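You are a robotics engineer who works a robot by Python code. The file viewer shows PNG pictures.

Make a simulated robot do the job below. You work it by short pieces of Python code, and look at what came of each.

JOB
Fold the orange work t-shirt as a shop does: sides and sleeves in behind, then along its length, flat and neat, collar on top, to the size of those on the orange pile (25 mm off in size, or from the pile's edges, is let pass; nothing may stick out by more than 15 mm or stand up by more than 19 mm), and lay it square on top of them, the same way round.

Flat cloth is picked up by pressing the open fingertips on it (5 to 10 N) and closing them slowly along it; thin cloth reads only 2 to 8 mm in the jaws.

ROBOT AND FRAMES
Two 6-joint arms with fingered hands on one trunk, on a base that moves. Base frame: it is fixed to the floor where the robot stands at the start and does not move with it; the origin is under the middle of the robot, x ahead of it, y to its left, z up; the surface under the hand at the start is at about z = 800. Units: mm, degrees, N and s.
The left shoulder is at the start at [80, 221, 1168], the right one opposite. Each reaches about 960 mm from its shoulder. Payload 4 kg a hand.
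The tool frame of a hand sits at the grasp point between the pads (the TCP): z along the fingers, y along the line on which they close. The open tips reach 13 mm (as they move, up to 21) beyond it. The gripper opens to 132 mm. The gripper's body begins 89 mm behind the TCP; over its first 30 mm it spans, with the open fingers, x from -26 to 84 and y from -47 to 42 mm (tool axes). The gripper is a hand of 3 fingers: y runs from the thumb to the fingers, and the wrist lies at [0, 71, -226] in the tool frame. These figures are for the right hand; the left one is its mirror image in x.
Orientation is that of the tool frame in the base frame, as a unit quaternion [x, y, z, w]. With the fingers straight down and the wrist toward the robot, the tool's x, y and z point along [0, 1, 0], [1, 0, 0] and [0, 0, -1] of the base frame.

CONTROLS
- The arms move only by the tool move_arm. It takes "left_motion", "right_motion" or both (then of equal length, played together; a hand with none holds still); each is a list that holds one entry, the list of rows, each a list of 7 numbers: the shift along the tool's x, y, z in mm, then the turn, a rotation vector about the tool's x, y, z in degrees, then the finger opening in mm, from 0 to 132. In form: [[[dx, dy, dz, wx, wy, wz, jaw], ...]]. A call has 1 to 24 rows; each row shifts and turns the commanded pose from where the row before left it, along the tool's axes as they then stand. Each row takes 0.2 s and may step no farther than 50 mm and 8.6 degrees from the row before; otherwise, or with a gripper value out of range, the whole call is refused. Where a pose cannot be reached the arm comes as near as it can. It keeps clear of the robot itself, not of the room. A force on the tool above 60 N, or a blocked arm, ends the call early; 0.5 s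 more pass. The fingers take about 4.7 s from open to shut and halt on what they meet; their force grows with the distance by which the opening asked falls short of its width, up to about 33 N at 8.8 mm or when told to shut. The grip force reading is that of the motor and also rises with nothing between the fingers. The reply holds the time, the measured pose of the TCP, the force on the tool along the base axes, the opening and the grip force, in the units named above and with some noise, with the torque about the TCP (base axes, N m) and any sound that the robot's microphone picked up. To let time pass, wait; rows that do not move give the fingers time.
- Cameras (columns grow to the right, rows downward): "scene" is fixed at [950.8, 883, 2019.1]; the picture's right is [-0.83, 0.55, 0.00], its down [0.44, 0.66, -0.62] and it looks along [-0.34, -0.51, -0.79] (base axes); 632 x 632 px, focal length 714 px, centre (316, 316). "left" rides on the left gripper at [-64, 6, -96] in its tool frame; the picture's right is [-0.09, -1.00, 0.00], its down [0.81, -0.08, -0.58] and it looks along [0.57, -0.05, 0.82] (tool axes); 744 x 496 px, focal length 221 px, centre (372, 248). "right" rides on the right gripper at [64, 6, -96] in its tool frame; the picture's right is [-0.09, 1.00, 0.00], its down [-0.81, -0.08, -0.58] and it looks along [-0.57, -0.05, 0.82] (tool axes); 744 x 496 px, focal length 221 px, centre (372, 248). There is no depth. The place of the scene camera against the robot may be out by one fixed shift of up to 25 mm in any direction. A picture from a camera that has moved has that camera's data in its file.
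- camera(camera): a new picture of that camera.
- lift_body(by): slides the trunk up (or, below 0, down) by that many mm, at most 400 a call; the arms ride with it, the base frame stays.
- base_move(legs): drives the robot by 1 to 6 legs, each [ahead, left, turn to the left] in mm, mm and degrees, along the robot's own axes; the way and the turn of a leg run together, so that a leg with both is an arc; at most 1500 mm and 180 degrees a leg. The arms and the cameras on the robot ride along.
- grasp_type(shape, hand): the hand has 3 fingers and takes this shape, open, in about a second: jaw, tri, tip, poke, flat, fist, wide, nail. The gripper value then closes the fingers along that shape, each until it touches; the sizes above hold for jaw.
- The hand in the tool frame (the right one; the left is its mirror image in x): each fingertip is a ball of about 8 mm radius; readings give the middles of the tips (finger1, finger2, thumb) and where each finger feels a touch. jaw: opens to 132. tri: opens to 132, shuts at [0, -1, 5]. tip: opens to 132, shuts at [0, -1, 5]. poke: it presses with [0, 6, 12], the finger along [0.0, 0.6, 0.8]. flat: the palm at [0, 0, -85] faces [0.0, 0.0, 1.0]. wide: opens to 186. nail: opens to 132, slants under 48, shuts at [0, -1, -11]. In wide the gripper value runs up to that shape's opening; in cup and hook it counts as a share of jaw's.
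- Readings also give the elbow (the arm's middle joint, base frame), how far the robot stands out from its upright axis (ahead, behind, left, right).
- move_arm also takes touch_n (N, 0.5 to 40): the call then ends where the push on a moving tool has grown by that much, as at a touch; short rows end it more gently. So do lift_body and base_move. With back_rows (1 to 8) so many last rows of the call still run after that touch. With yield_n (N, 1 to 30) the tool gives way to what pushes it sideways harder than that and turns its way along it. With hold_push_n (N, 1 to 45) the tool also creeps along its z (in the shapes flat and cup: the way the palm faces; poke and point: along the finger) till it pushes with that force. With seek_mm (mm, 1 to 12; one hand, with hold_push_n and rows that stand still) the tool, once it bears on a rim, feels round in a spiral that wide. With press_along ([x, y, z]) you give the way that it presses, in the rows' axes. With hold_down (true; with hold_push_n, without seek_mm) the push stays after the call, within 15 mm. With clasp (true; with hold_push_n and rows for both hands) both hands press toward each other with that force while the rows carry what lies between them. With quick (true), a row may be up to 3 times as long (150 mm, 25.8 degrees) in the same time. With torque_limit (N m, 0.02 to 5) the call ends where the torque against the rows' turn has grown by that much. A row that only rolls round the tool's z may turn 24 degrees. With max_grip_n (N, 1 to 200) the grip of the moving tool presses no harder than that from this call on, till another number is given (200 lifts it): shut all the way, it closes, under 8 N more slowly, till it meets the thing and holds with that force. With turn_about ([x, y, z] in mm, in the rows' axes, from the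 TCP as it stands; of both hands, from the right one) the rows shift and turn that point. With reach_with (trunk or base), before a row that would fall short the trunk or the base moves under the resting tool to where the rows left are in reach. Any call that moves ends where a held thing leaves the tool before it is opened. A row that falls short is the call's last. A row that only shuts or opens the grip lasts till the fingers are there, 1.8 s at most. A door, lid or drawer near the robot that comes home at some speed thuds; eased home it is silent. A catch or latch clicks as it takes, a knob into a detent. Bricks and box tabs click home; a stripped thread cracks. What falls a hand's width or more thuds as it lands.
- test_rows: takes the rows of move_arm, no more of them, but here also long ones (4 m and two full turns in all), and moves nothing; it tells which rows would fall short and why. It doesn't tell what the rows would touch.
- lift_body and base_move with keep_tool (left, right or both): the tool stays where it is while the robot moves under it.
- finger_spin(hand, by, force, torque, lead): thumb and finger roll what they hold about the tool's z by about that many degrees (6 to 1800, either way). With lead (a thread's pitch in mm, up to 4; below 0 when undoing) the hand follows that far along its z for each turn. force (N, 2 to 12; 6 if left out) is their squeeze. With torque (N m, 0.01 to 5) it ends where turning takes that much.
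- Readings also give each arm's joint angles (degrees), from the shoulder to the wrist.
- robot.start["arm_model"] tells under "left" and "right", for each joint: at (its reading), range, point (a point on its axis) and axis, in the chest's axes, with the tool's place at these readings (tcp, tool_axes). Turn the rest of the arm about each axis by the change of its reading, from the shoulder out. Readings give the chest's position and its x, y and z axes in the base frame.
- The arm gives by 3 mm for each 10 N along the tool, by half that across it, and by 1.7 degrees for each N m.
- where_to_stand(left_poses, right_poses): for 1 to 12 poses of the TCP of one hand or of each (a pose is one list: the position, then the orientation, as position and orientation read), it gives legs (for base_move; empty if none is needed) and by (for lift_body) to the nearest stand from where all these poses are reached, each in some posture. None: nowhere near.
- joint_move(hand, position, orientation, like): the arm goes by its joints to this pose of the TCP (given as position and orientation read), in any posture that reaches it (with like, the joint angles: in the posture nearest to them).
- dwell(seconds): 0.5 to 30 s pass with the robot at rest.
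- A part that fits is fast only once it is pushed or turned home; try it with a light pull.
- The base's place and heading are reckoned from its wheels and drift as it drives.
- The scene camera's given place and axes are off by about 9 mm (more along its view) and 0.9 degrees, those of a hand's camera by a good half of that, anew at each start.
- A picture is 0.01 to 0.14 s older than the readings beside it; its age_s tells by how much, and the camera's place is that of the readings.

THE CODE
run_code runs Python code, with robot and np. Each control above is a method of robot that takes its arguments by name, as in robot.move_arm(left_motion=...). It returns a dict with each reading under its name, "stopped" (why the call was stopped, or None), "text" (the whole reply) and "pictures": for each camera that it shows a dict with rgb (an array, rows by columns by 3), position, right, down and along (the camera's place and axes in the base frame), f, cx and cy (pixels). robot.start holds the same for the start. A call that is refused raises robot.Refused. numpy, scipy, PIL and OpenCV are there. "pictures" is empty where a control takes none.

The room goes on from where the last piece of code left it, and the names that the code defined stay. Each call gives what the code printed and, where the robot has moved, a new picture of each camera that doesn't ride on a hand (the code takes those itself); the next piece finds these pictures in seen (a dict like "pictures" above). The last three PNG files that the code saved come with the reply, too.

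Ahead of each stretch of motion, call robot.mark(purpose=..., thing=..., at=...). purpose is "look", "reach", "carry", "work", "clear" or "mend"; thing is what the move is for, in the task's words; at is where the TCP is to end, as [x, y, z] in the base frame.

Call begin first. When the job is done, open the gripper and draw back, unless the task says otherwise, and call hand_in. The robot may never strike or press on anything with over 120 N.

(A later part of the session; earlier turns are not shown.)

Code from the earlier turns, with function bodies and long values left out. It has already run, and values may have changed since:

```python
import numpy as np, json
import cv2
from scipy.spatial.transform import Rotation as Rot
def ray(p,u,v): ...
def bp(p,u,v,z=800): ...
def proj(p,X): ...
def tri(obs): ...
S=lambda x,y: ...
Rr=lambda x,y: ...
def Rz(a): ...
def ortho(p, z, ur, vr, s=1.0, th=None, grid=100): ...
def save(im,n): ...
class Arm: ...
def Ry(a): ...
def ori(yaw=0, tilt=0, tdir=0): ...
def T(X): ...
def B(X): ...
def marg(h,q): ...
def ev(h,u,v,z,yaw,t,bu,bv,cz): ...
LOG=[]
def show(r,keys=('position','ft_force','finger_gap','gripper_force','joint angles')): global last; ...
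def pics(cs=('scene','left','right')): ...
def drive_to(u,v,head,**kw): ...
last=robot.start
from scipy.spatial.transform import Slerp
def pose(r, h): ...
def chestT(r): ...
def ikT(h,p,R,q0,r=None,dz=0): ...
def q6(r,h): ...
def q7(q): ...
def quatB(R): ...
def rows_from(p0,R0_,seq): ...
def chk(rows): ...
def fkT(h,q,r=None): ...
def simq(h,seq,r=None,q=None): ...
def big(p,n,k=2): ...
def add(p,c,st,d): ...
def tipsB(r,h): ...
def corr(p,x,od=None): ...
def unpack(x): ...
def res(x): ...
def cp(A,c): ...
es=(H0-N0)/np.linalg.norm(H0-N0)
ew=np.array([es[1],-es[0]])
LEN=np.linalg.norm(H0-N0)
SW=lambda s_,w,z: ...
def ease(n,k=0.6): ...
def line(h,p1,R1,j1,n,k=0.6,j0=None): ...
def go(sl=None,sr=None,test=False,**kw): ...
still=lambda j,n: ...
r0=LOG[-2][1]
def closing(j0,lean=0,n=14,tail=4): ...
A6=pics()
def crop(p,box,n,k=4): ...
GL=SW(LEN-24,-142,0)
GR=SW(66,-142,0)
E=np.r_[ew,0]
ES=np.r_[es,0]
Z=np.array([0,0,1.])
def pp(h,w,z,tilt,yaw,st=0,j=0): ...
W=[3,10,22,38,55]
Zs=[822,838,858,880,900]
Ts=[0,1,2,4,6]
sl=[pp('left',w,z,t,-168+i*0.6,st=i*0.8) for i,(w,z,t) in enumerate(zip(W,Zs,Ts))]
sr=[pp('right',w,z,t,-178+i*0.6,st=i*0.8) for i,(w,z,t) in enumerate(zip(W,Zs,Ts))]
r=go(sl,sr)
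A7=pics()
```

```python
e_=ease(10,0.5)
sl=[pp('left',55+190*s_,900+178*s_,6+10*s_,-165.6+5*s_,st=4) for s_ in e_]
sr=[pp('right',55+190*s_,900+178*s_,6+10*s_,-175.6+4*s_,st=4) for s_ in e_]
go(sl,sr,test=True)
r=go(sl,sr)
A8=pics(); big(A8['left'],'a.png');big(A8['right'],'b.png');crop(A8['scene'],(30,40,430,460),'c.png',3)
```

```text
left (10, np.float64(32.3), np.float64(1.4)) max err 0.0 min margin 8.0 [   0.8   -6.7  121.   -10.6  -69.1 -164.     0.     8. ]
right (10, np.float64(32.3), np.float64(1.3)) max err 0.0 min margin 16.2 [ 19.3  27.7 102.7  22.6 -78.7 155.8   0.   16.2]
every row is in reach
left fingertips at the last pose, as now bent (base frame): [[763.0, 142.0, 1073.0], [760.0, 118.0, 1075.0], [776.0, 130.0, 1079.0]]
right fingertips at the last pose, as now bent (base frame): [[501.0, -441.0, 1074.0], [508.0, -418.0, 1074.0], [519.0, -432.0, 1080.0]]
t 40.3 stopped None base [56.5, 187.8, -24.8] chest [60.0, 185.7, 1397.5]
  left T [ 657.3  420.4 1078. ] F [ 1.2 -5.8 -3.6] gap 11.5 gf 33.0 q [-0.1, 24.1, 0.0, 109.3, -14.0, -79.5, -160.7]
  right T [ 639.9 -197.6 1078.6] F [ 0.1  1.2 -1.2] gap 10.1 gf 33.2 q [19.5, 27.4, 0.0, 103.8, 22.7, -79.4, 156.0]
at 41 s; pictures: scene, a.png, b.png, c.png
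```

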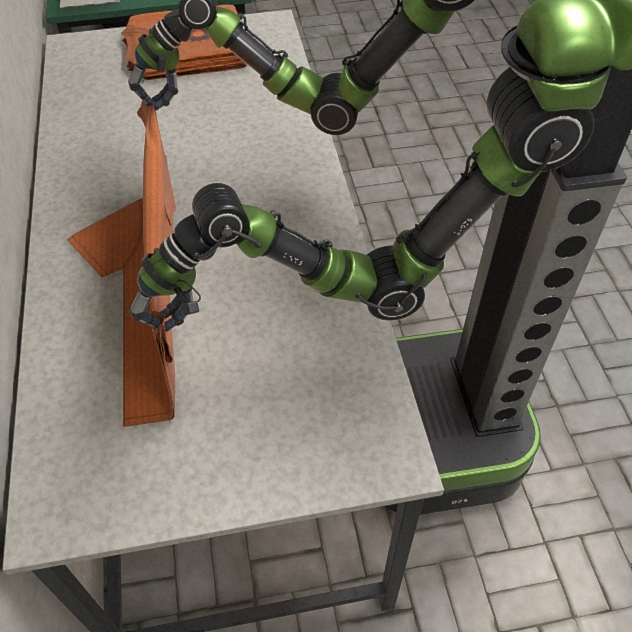

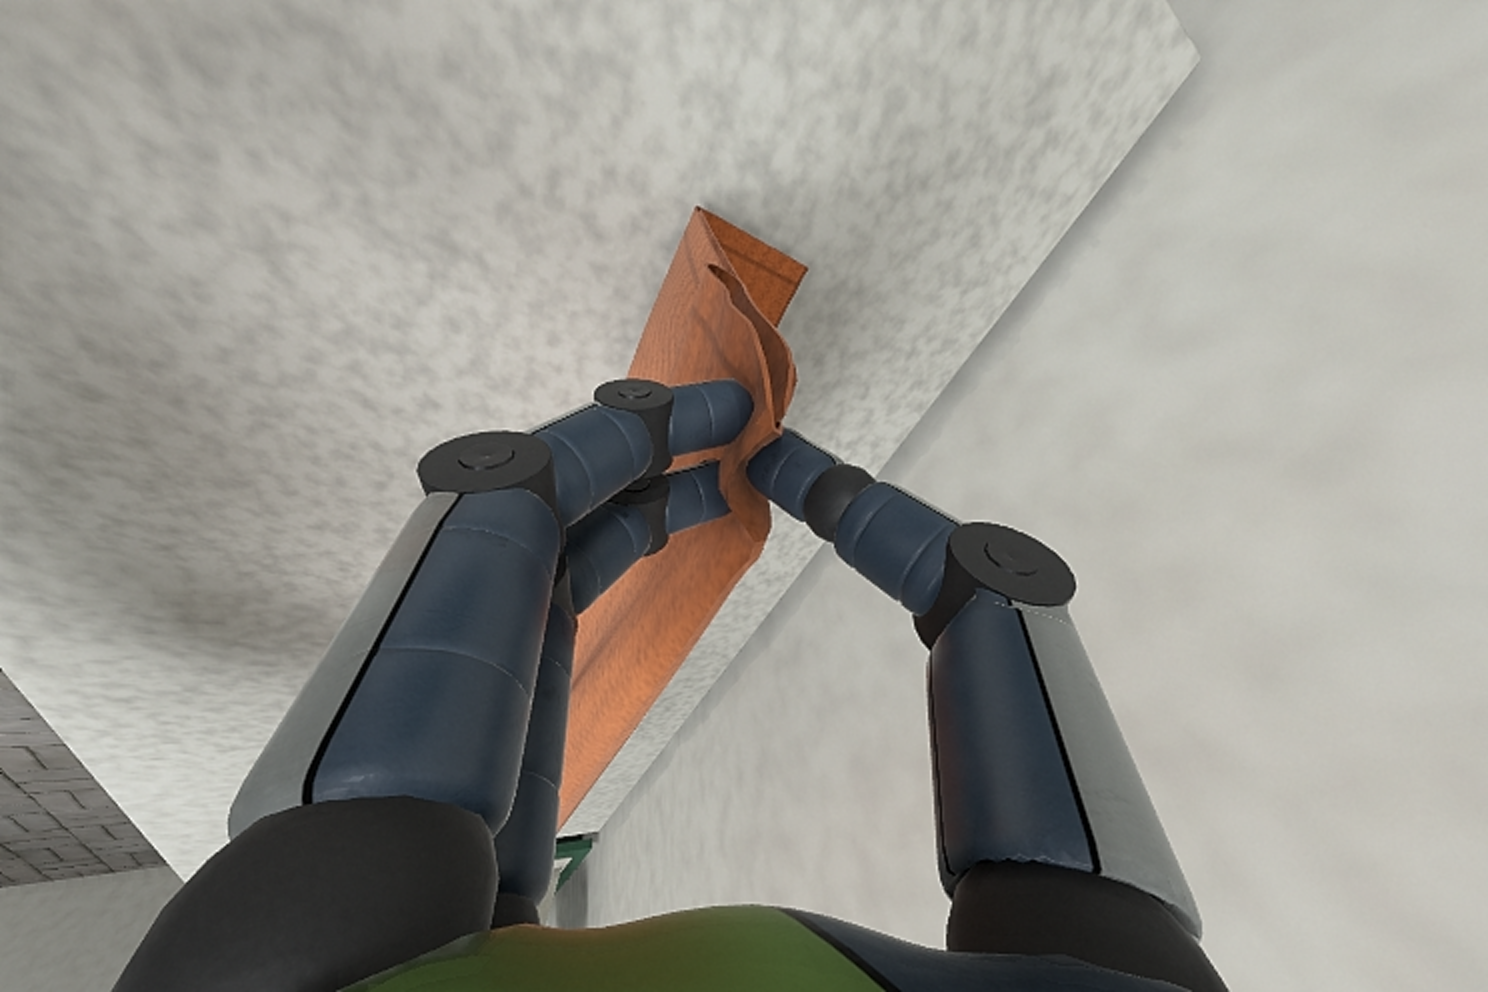

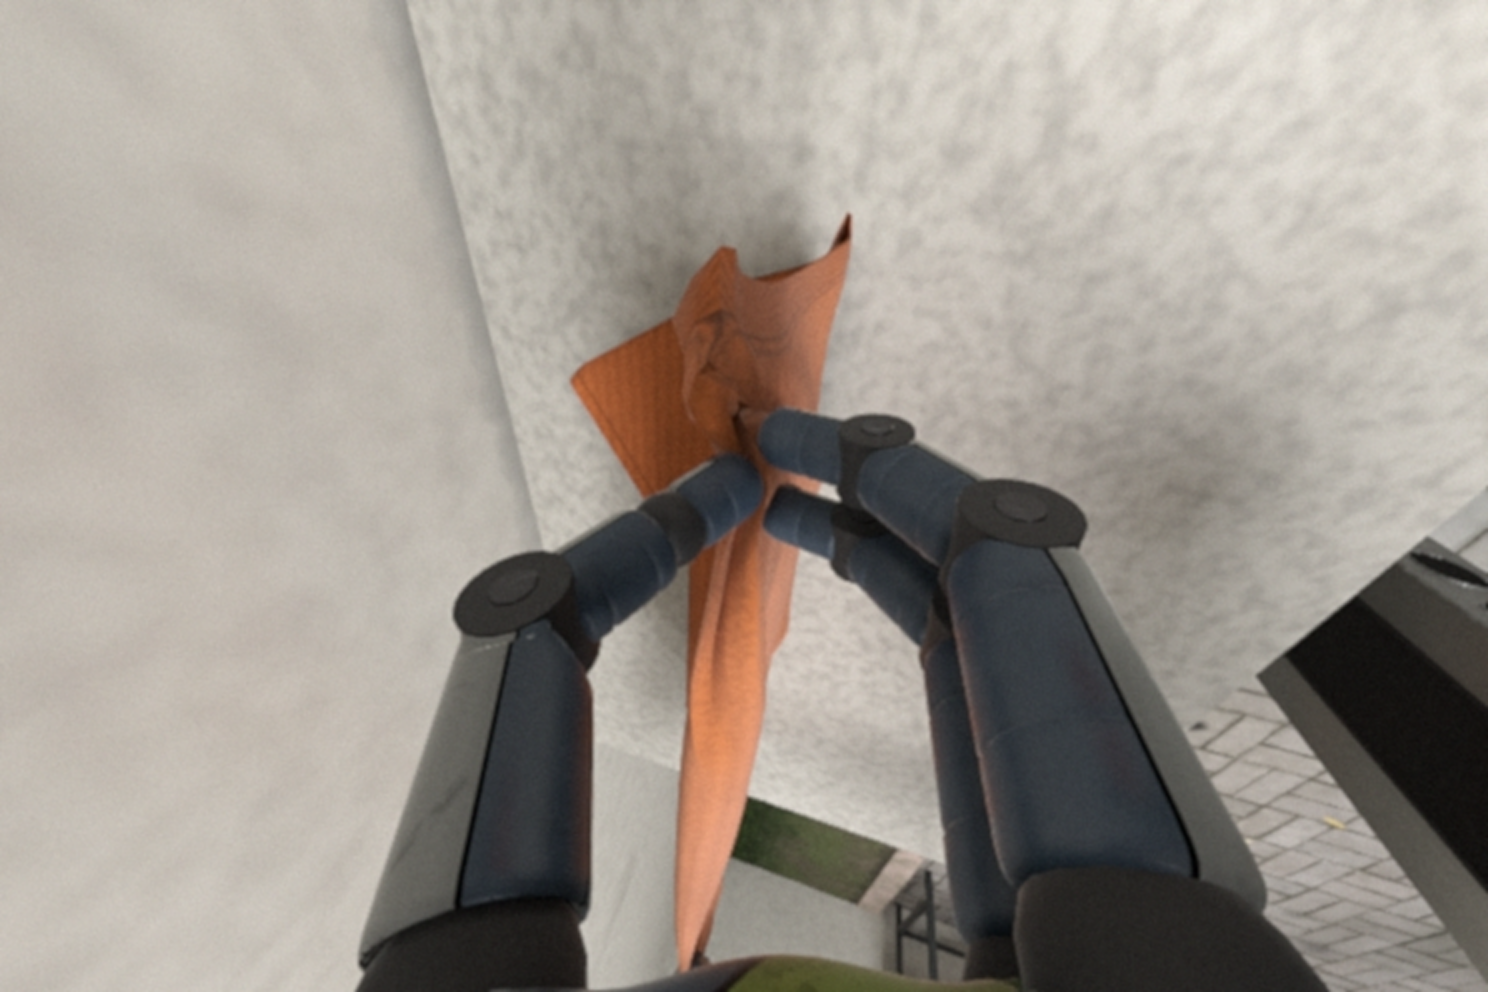

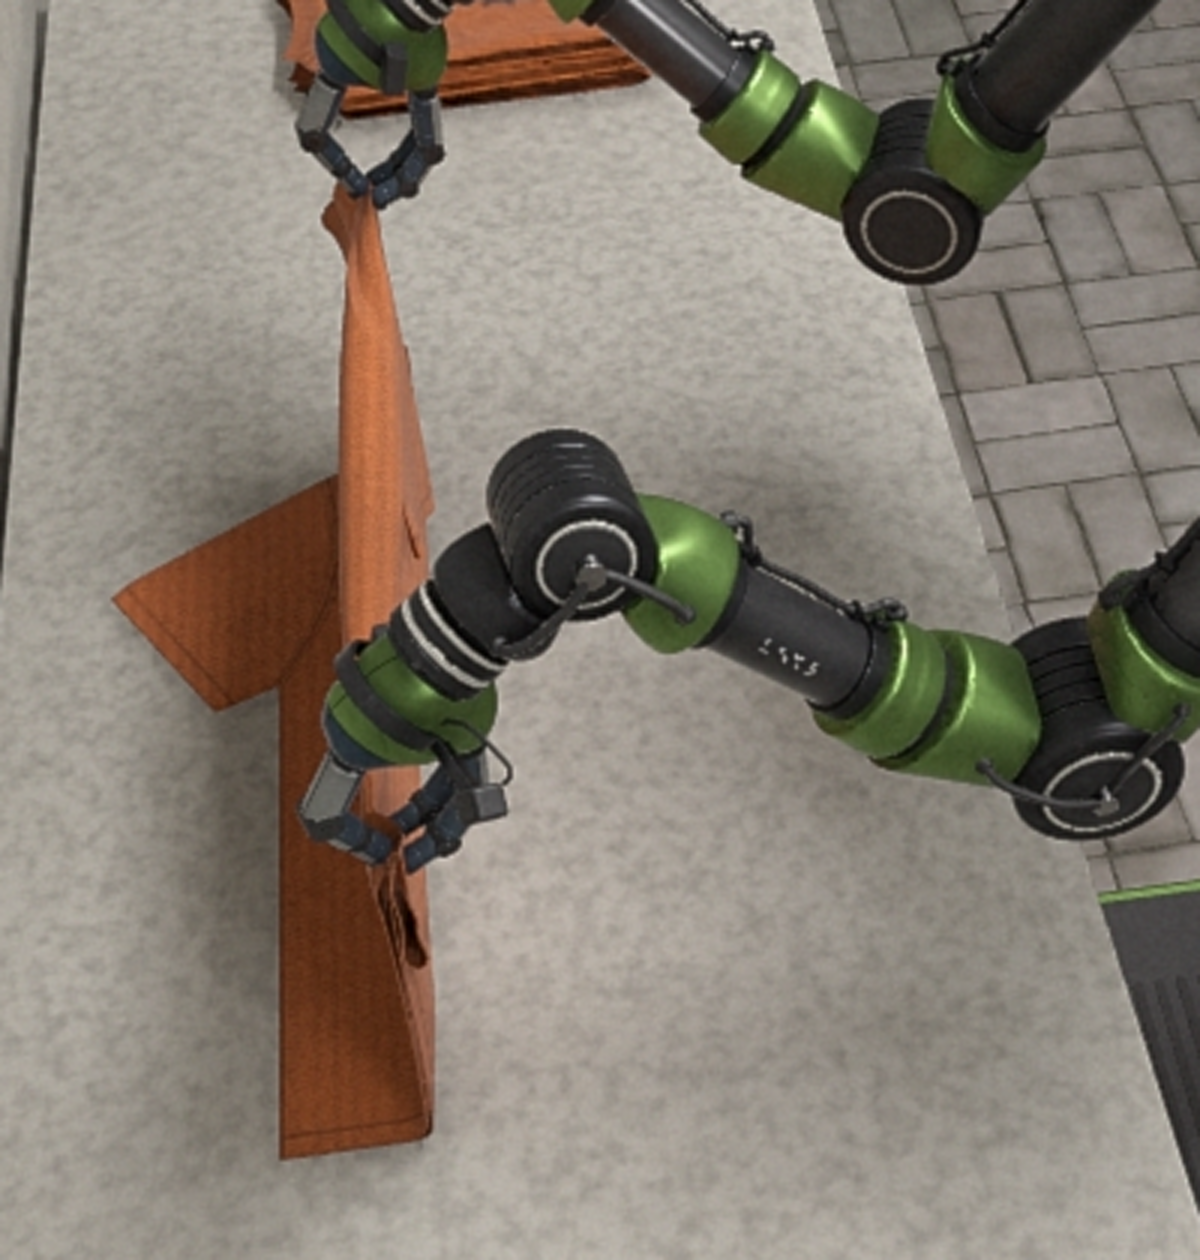

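```python
from scipy.interpolate import PchipInterpolator
def curve(K,n,k=0.5):
    K=np.array(K,float); d=np.r_[0,np.cumsum(np.linalg.norm(np.diff(K[:,:2],axis=0),axis=1))]
    return PchipInterpolator(d/d[-1],K)(np.clip(ease(n,k),0,1))
K=[(245,1078,16,-160.6,-171.6),(226,1045,17,-161,-172),(110,942,23,-165,-176),(-5,845,29,-169,-179),(-45,826,30,-170,-180)]
C=curve(K,20)
sl=[pp('left',c[0],c[1],c[2],c[3],st=4) for c in C]; sr=[pp('right',c[0],c[1],c[2],c[4],st=4) for c in C]
go(sl,sr,test=True)
r=go(sl,sr)
A9=pics(); big(A9['left'],'a.png');big(A9['right'],'b.png');crop(A9['scene'],(30,100,430,460),'c.png',3)
```

```text
left (20, np.float64(24.4), np.float64(1.2)) max err 0.0 min margin 11.4 [   0.    22.6  109.2  -13.6  -77.8 -160.6    0.    11.4]
right (20, np.float64(24.4), np.float64(1.2)) max err 0.0 min margin 16.6 [ 19.5  25.9 103.7  22.9 -77.7 155.4   0.   16.6]
right hand would fall short: row 18, 19, 20 (row 18: the arm would meet the robot's body; short by 16.0 mm and 1.0 degrees; the last pose is in reach with the trunk moved by 100.0 mm; with reach_with the robot looks for a place from which the rows are in reach)
left fingertips at the last pose, as now bent (base frame): [[502.0, 261.0, 819.0], [496.0, 238.0, 820.0], [512.0, 247.0, 828.0]]
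right fingertips at the last pose, as now bent (base frame): [[239.0, -320.0, 818.0], [250.0, -298.0, 819.0], [256.0, -314.0, 828.0]]
t 45.4 stopped None base [56.5, 187.8, -24.9] chest [56.7, 187.7, 1397.5]
  left T [389.7 426.1 836.3] F [ 2.3 -6.1 -4.9] gap 11.4 gf 32.6 q [2.7, -35.1, 0.0, 119.6, -20.0, -16.5, -152.0]
  right T [ 387.5 -189.   843. ] F [1.3 0.  0.2] gap 9.9 gf 33.3 q [42.5, -23.3, 0.0, 114.3, 60.7, -48.7, 109.9]
at 46 s; pictures: scene, a.png, b.png, c.png
```

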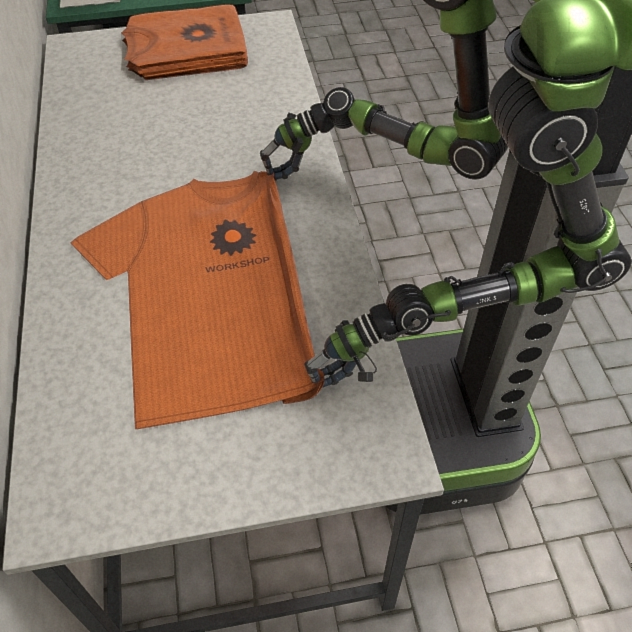

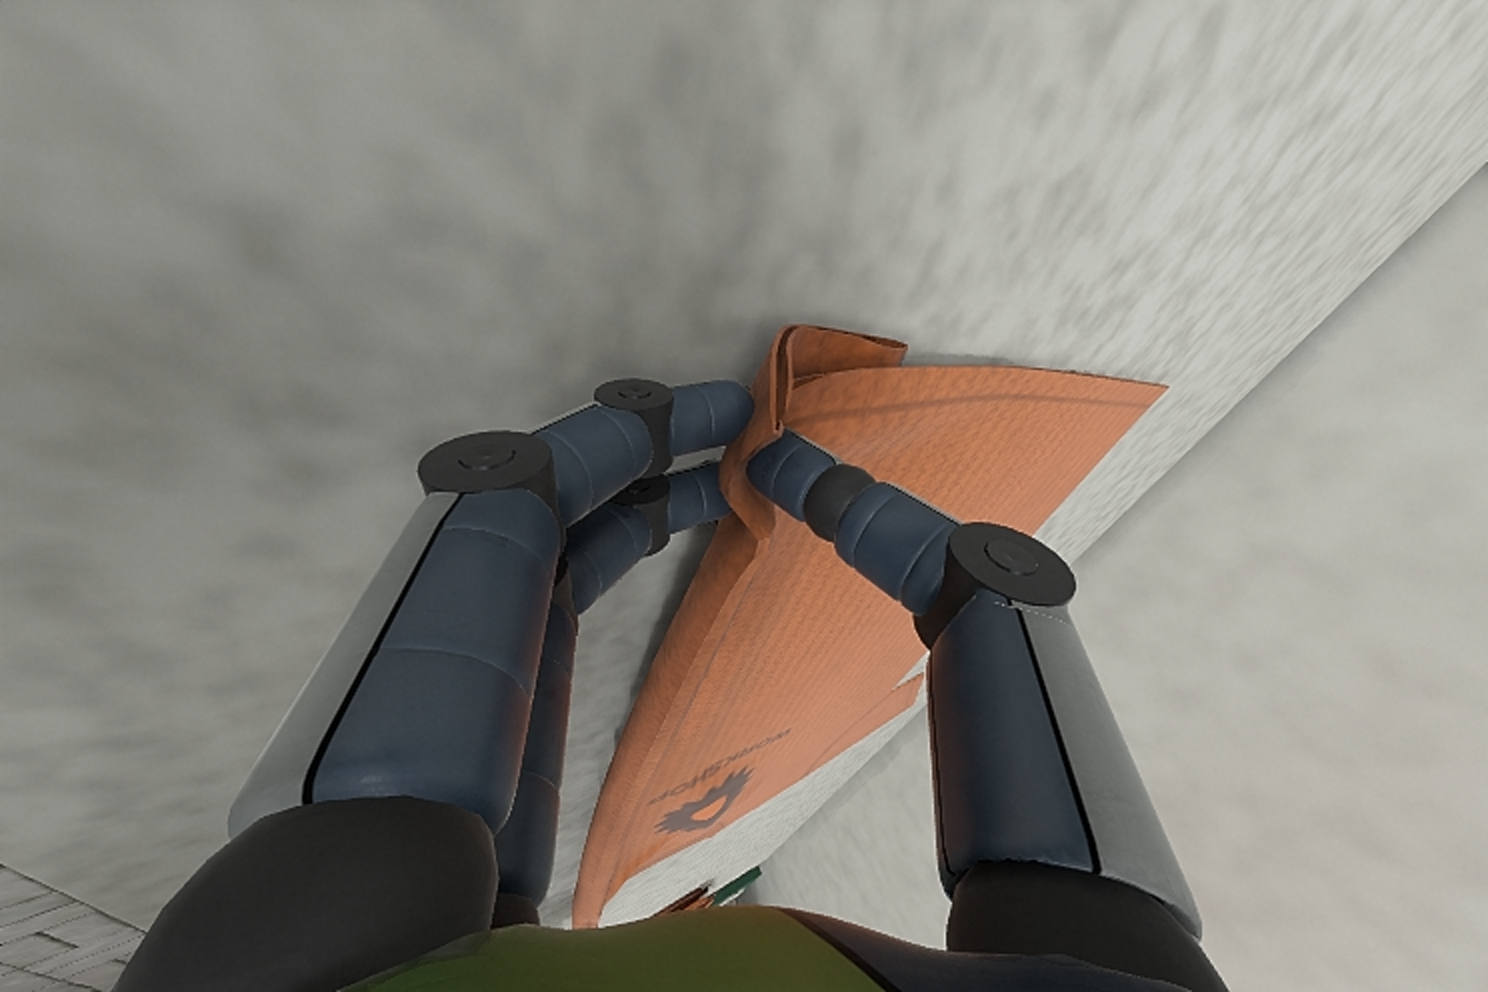

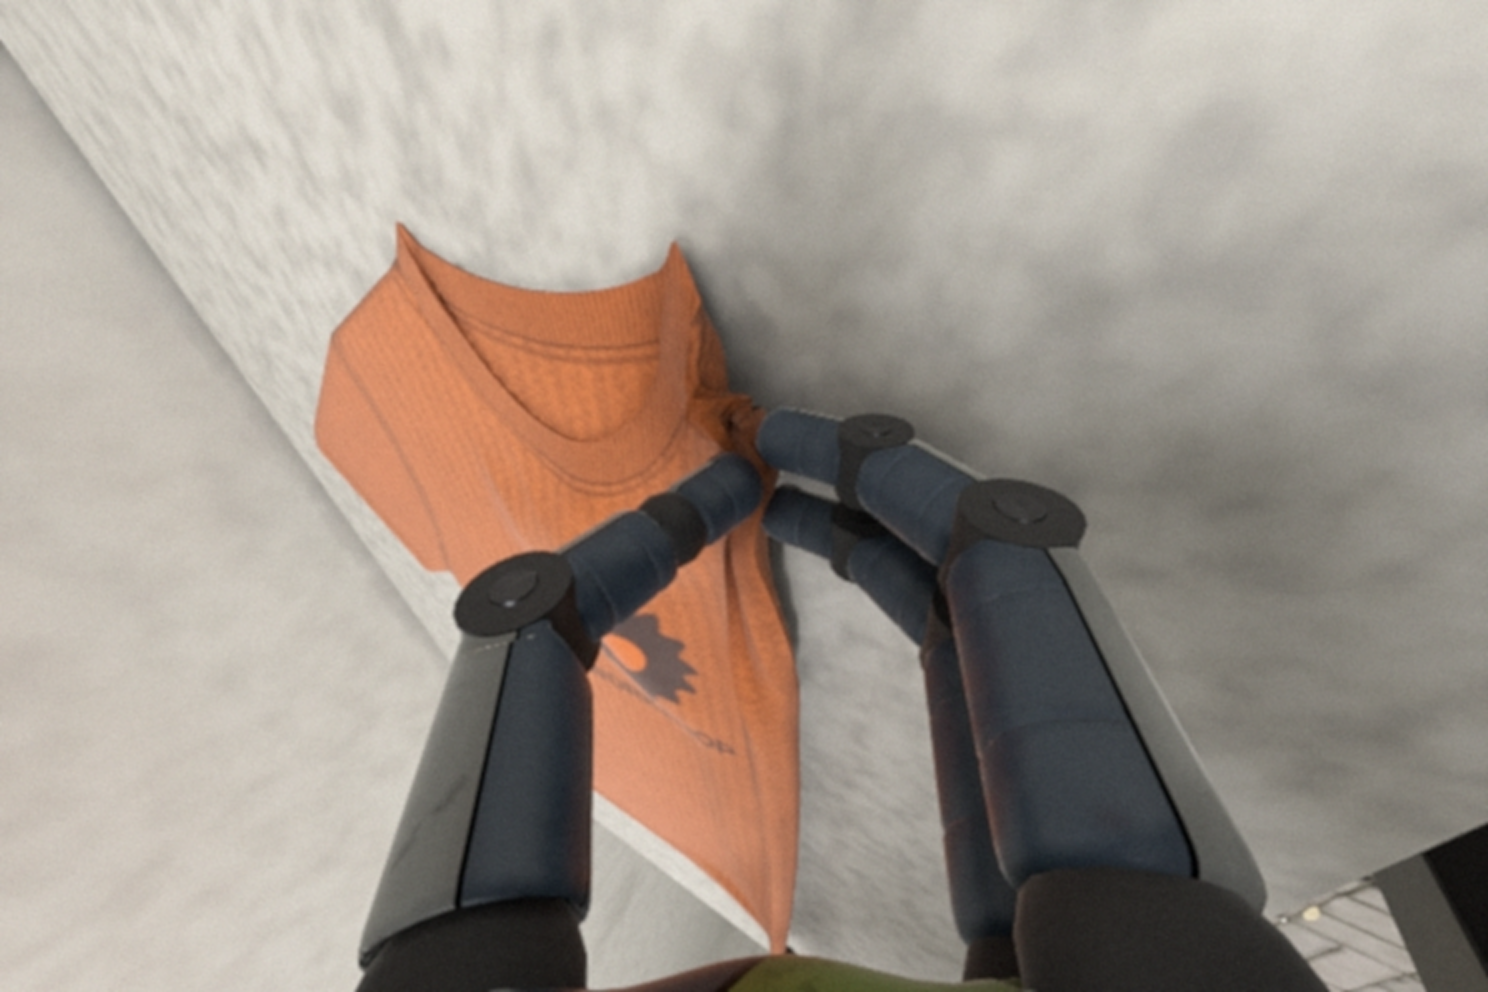

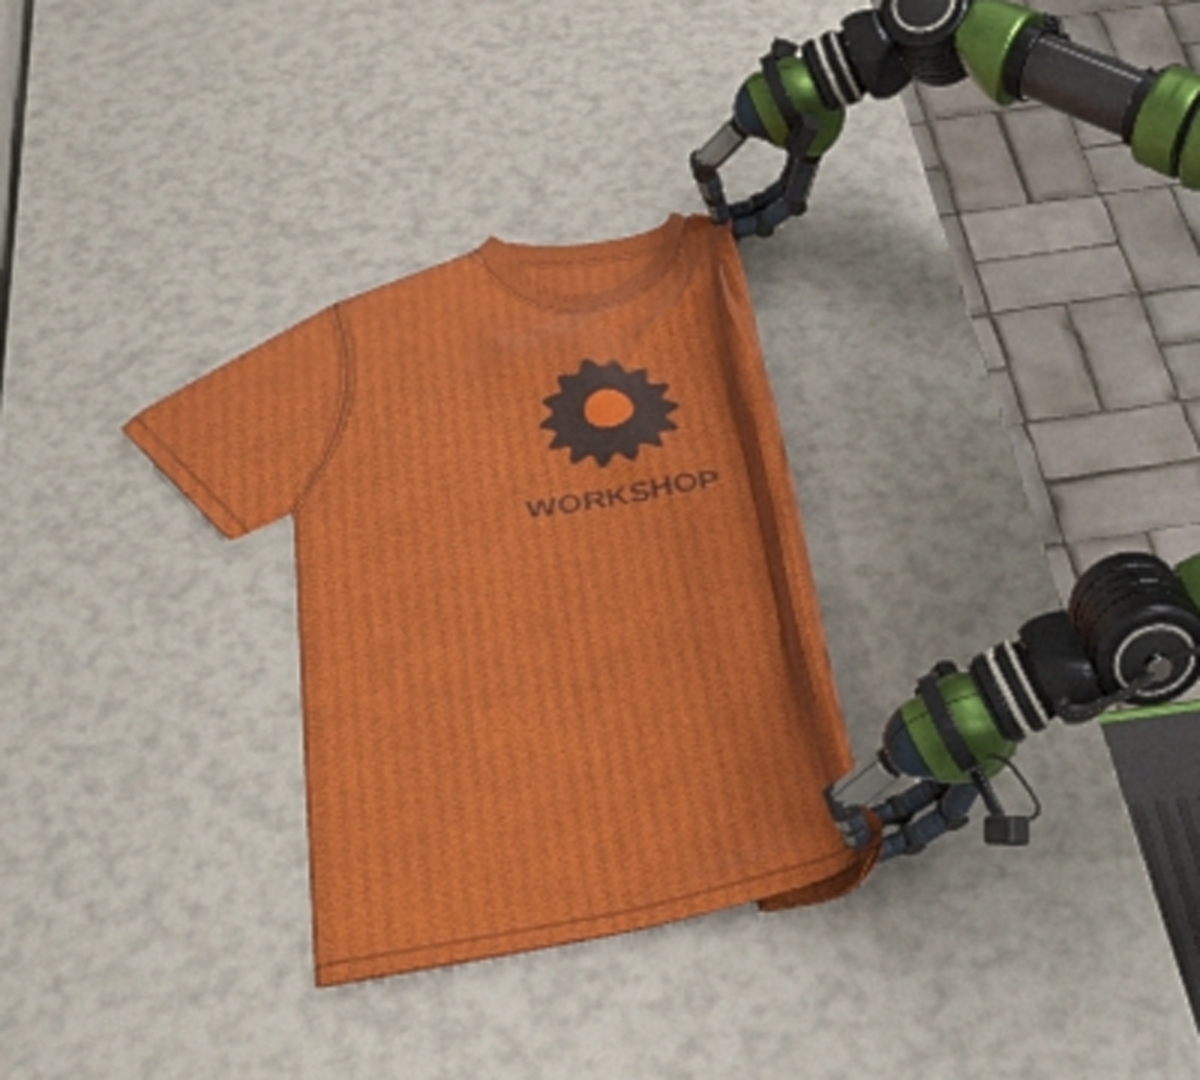

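```python
print([l for l in last['text'].split('\n') if 'short' in l or 'elbow' in l])
for tR,yR,w in ((24,-178,-25),(22,-180,-28),(26,-170,-25),(20,-180,-32)):
    a=pp('left',w-3,824,30,-170,st=4); b=pp('right',w,824,tR,yR,st=4)
    sl=line('left',a[0],a[1],0,4,j0=0); sr=line('right',b[0],b[1],0,4,j0=0)
    print(tR,yR,w); go(sl,sr,test=True)
```

```text
['left_elbow: [50.0, 424.0, 1069.0]', 'right_elbow: [-8.0, 59.0, 1038.0]', "right hand out of reach, approached as far as the arm can: row 18 (row 18: the arm would meet the robot's body; short by 16.0 mm and 1.0 degrees)"]
24 -178 -25
left (4, np.float64(4.1), np.float64(0.3)) max err 0.0 min margin 17.7 [   3.6  -35.2  117.2  -18.4  -13.2 -154.3    0.    17.7]
right (4, np.float64(7.8), np.float64(1.6)) max err 0.0 min margin 33.1 [ 42.2 -23.1 113.9  59.4 -48.9 110.6   0.   33.1]
every row is in reach
left fingertips at the last pose, as now bent (base frame): [[519.0, 254.0, 817.0], [512.0, 231.0, 818.0], [528.0, 240.0, 826.0]]
right fingertips at the last pose, as now bent (base frame): [[256.0, -330.0, 818.0], [266.0, -308.0, 817.0], [274.0, -323.0, 826.0]]
22 -180 -28
left (4, np.float64(4.5), np.float64(0.3)) max err 0.0 min margin 17.7 [   3.7  -35.7  117.4  -18.4  -13.  -154.3    0.    17.7]
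right (4, np.float64(8.5), np.float64(2.2)) max err 0.0 min margin 32.8 [ 41.8 -23.  114.2  52.9 -50.1 116.    0.   32.8]
every row is in reach
left fingertips at the last pose, as now bent (base frame): [[516.0, 256.0, 817.0], [509.0, 232.0, 818.0], [525.0, 242.0, 826.0]]
right fingertips at the last pose, as now bent (base frame): [[253.0, -328.0, 818.0], [264.0, -306.0, 818.0], [271.0, -322.0, 826.0]]
26 -170 -25
left (4, np.float64(4.1), np.float64(0.3)) max err 0.0 min margin 17.7 [   3.6  -35.2  117.2  -18.4  -13.2 -154.3    0.    17.7]
right (4, np.float64(7.8), np.float64(2.9)) max err 0.0 min margin 33.3 [ 42.7 -23.  113.7  60.7 -50.1 108.3   0.   33.3]
every row is in reach
left fingertips at the last pose, as now bent (base frame): [[519.0, 254.0, 817.0], [512.0, 231.0, 818.0], [528.0, 240.0, 826.0]]
right fingertips at the last pose, as now bent (base frame): [[258.0, -331.0, 818.0], [265.0, -308.0, 817.0], [274.0, -322.0, 826.0]]
20 -180 -32
left (4, np.float64(5.3), np.float64(0.3)) max err 0.0 min margin 17.8 [   3.8  -36.3  117.6  -18.5  -12.6 -154.2    0.    17.8]
right (4, np.float64(9.4), np.float64(2.8)) max err 0.0 min margin 32.1 [ 41.3 -22.8 114.9  48.1 -51.8 120.    0.   32.1]
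every row is in reach
left fingertips at the last pose, as now bent (base frame): [[512.0, 257.0, 817.0], [506.0, 234.0, 818.0], [521.0, 243.0, 826.0]]
right fingertips at the last pose, as now bent (base frame): [[250.0, -326.0, 818.0], [260.0, -304.0, 818.0], [267.0, -321.0, 825.0]]
at 46 s; pictures: scene
```

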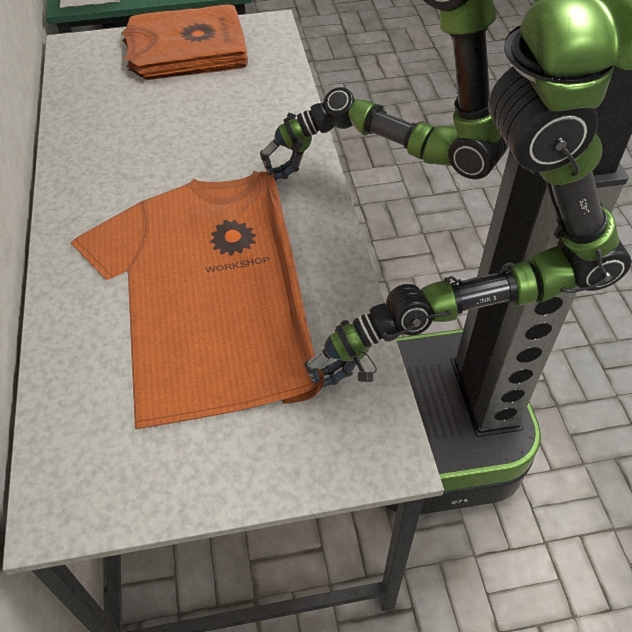

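```python
a=pp('left',-33,823,30,-170,st=2); b=pp('right',-28,823,22,-180,st=2)
sl=line('left',a[0],a[1],0,4,j0=0); sr=line('right',b[0],b[1],0,4,j0=0)
r=go(sl,sr)
robot.mark(purpose='clear',thing='orange work t-shirt: let go of the near fold',at=B(a[0]+Z*70).round().tolist())
a=pp('left',-37,830,28,-170,st=2); b=pp('right',-31,828,20,-180,st=2)
sl=line('left',a[0],a[1],34,6,j0=12); sr=line('right',b[0],b[1],34,6,j0=12)
r=go(sl,sr)
A10=pics(); big(A10['left'],'a.png');big(A10['right'],'b.png');crop(A10['scene'],(30,100,430,460),'c.png',3)
```

```text
t 48.0 stopped None base [56.5, 187.8, -24.8] chest [56.7, 187.9, 1397.5]
  left T [380.9 425.8 823. ] F [ 2.  -5.4 -4.1] gap 11.4 gf 32.9 q [2.9, -36.1, 0.0, 117.5, -22.5, -12.6, -150.4]
  right T [ 368.5 -189.7  822.9] F [1.4 0.5 0.5] gap 9.9 gf 33.2 q [42.1, -23.1, 0.0, 114.0, 52.1, -50.7, 116.1]
t 49.7 stopped None base [56.5, 187.8, -24.8] chest [56.6, 187.8, 1397.5]
  left T [374.4 426.  830. ] F [ 2.5 -4.5 -4.3] gap 33.9 gf 0.0 q [3.0, -36.7, 0.0, 120.0, -17.7, -16.3, -154.8]
  right T [ 364.6 -189.1  828.3] F [ 0.6  0.1 -0.3] gap 31.4 gf 0.1 q [41.6, -22.9, 0.0, 115.7, 48.0, -52.4, 120.7]
at 50 s; pictures: scene, a.png, b.png, c.png
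```

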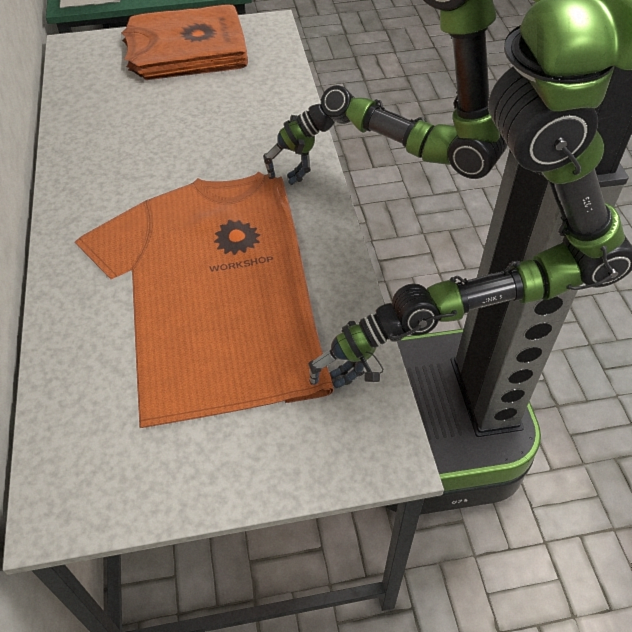

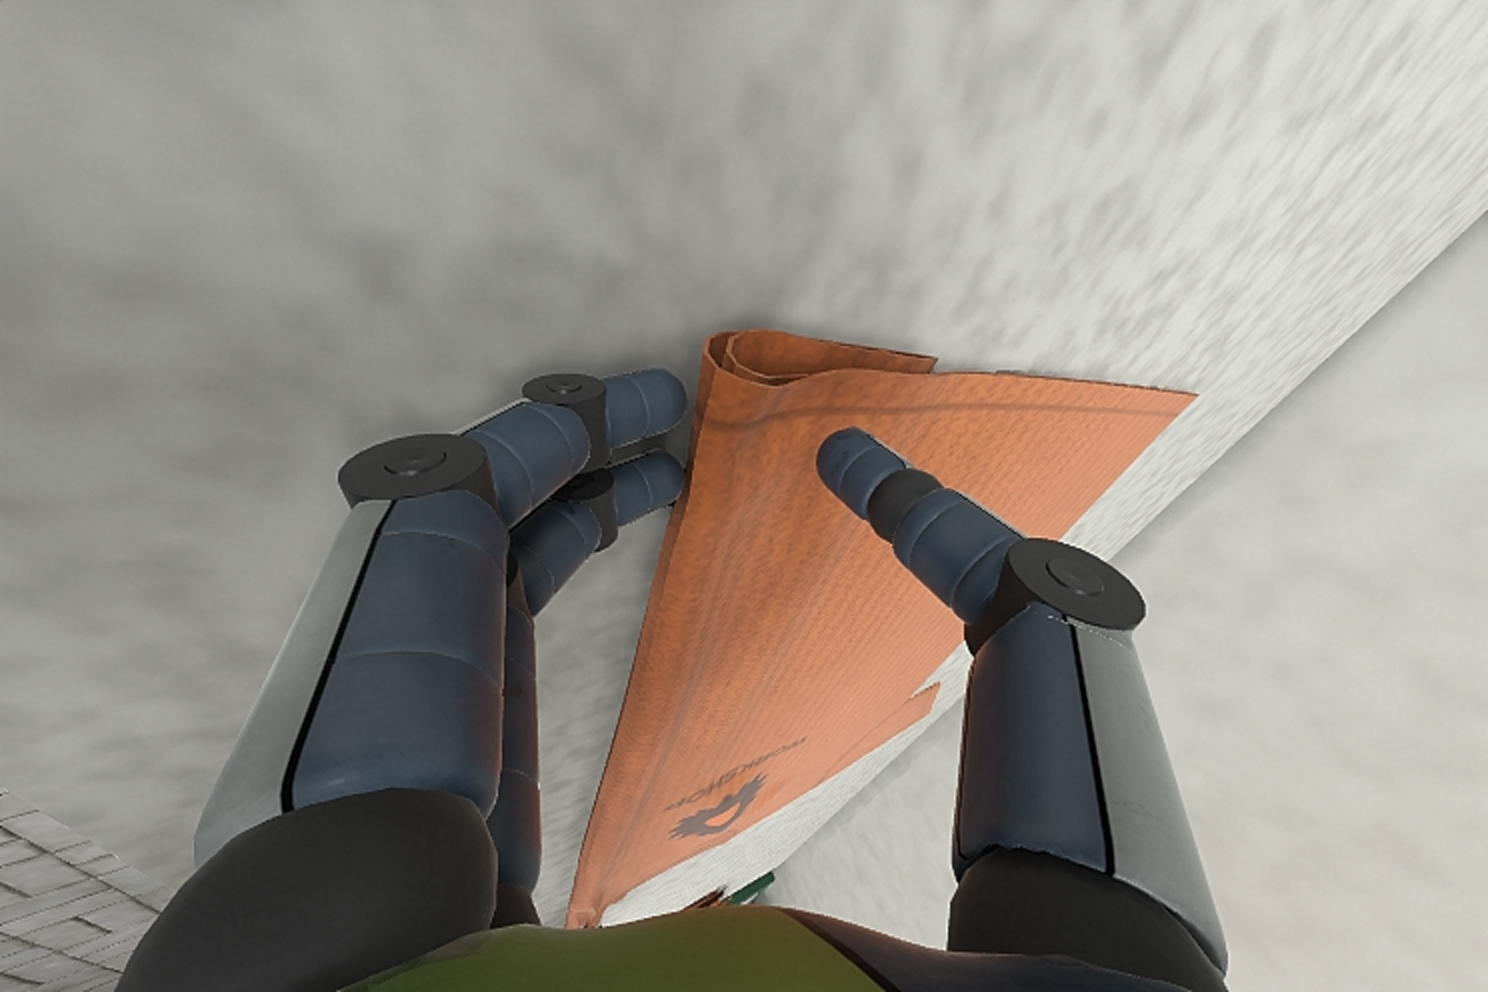

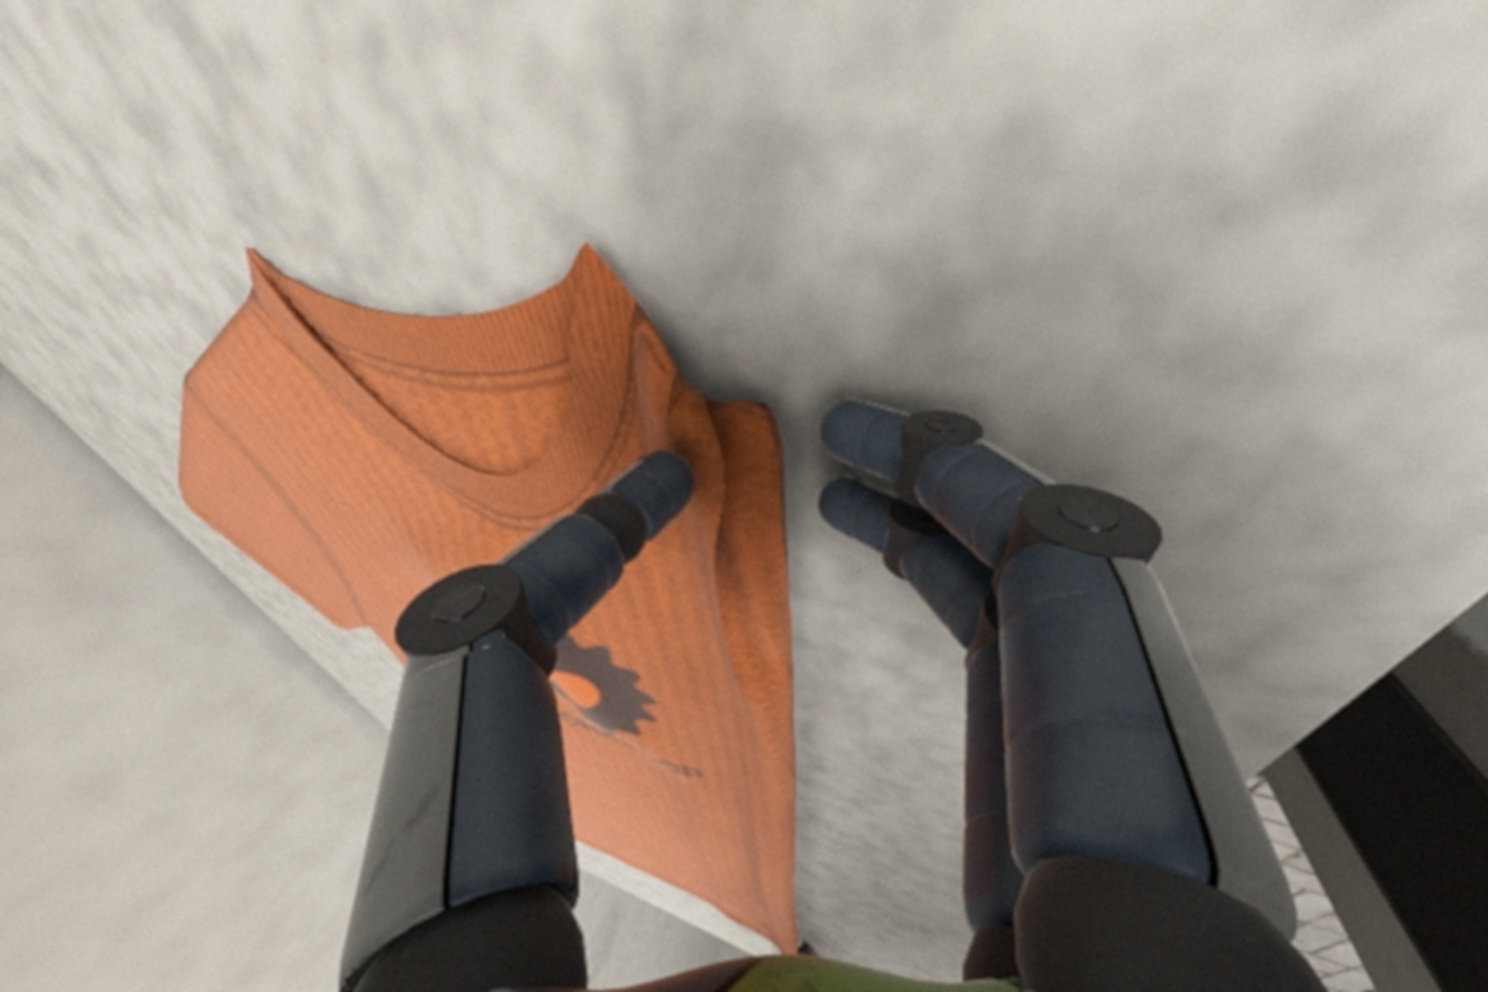

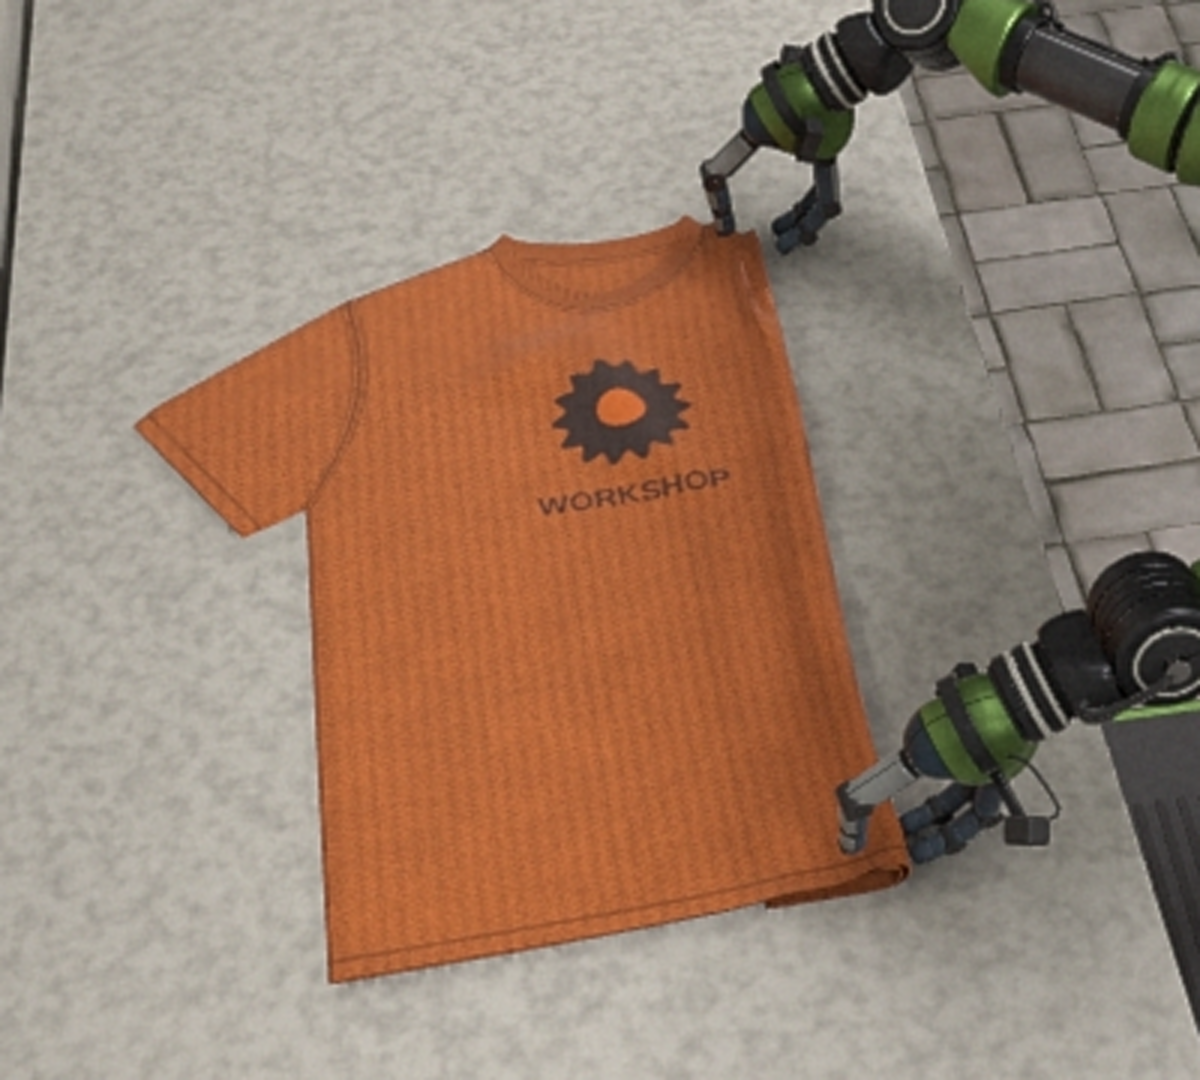

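```python
def guard(sl,sr):
    a={h+'_motion':[rows_from(*pose(last,h),s_)] for h,s_ in(('left',sl),('right',sr)) if s_ is not None}
    t=robot.test_rows(**a)['text']
    ok=t.startswith('every row is in reach')
    if not ok: print(t)
    return ok
def path(h,way,n,j1,k=0.5,j0=None):
    # way: list of (p,R); smooth curve through them from the present pose
    p0,R0_=pose(last,h); j0=last[h+'_finger_gap'] if j0 is None else j0
    Ps=np.array([p0]+[w[0] for w in way]); Rs=Rot.from_matrix([R0_]+[w[1] for w in way])
    d=np.r_[0,np.cumsum(np.linalg.norm(np.diff(Ps,axis=0),axis=1)+1e-3)]; d/=d[-1]
    f=PchipInterpolator(d,Ps); g=Slerp(d,Rs)
    return [(f(s_),g(s_).as_matrix(),float(np.clip(j0+(j1-j0)*(i+1)/n,0,132))) for i,s_ in enumerate(np.clip(ease(n,k),0,1))]
pl,_=pose(last,'left');pr,_=pose(last,'right')
tl=np.array([655,416,935.]);tr=np.array([640,-197,935.])
sl=path('left',[(pl+[-3,0,45],ori(-169,24)),(pl+[110,-3,105],ori(-167,12)),(tl,ori(-165,0))],14,58)
sr=path('right',[(pr+[0,0,45],ori(-179,15)),(pr+[110,-3,105],ori(-178,7)),(tr,ori(-178,0))],14,58)
robot.mark(purpose='reach',thing='orange work t-shirt, far fold line at hem and shoulder',at=B(tl).round().tolist())
if guard(sl,sr):
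    r=go(sl,sr)
    A11=pics(); big(A11['left'],'a.png');big(A11['right'],'b.png')
    a=ortho(cp(A11,'scene'),806,(300,950),(-300,500),1.5,grid=50); save(a,'c.png')
```

```text
t 53.1 stopped None base [56.5, 187.8, -24.8] chest [59.9, 185.9, 1397.5]
  left T [656.2 413.8 932.8] F [ 1.5 -3.2 -1.7] gap 57.3 gf 0.1 q [-0.2, 24.2, 0.0, 87.2, -11.3, -73.0, -163.8]
  right T [ 640.5 -196.9  934.4] F [-0.4  0.1 -0.4] gap 55.8 gf 0.1 q [16.6, 27.5, 0.0, 82.1, 13.6, -71.6, 159.9]
at 53 s; pictures: scene, a.png, b.png, c.png
```

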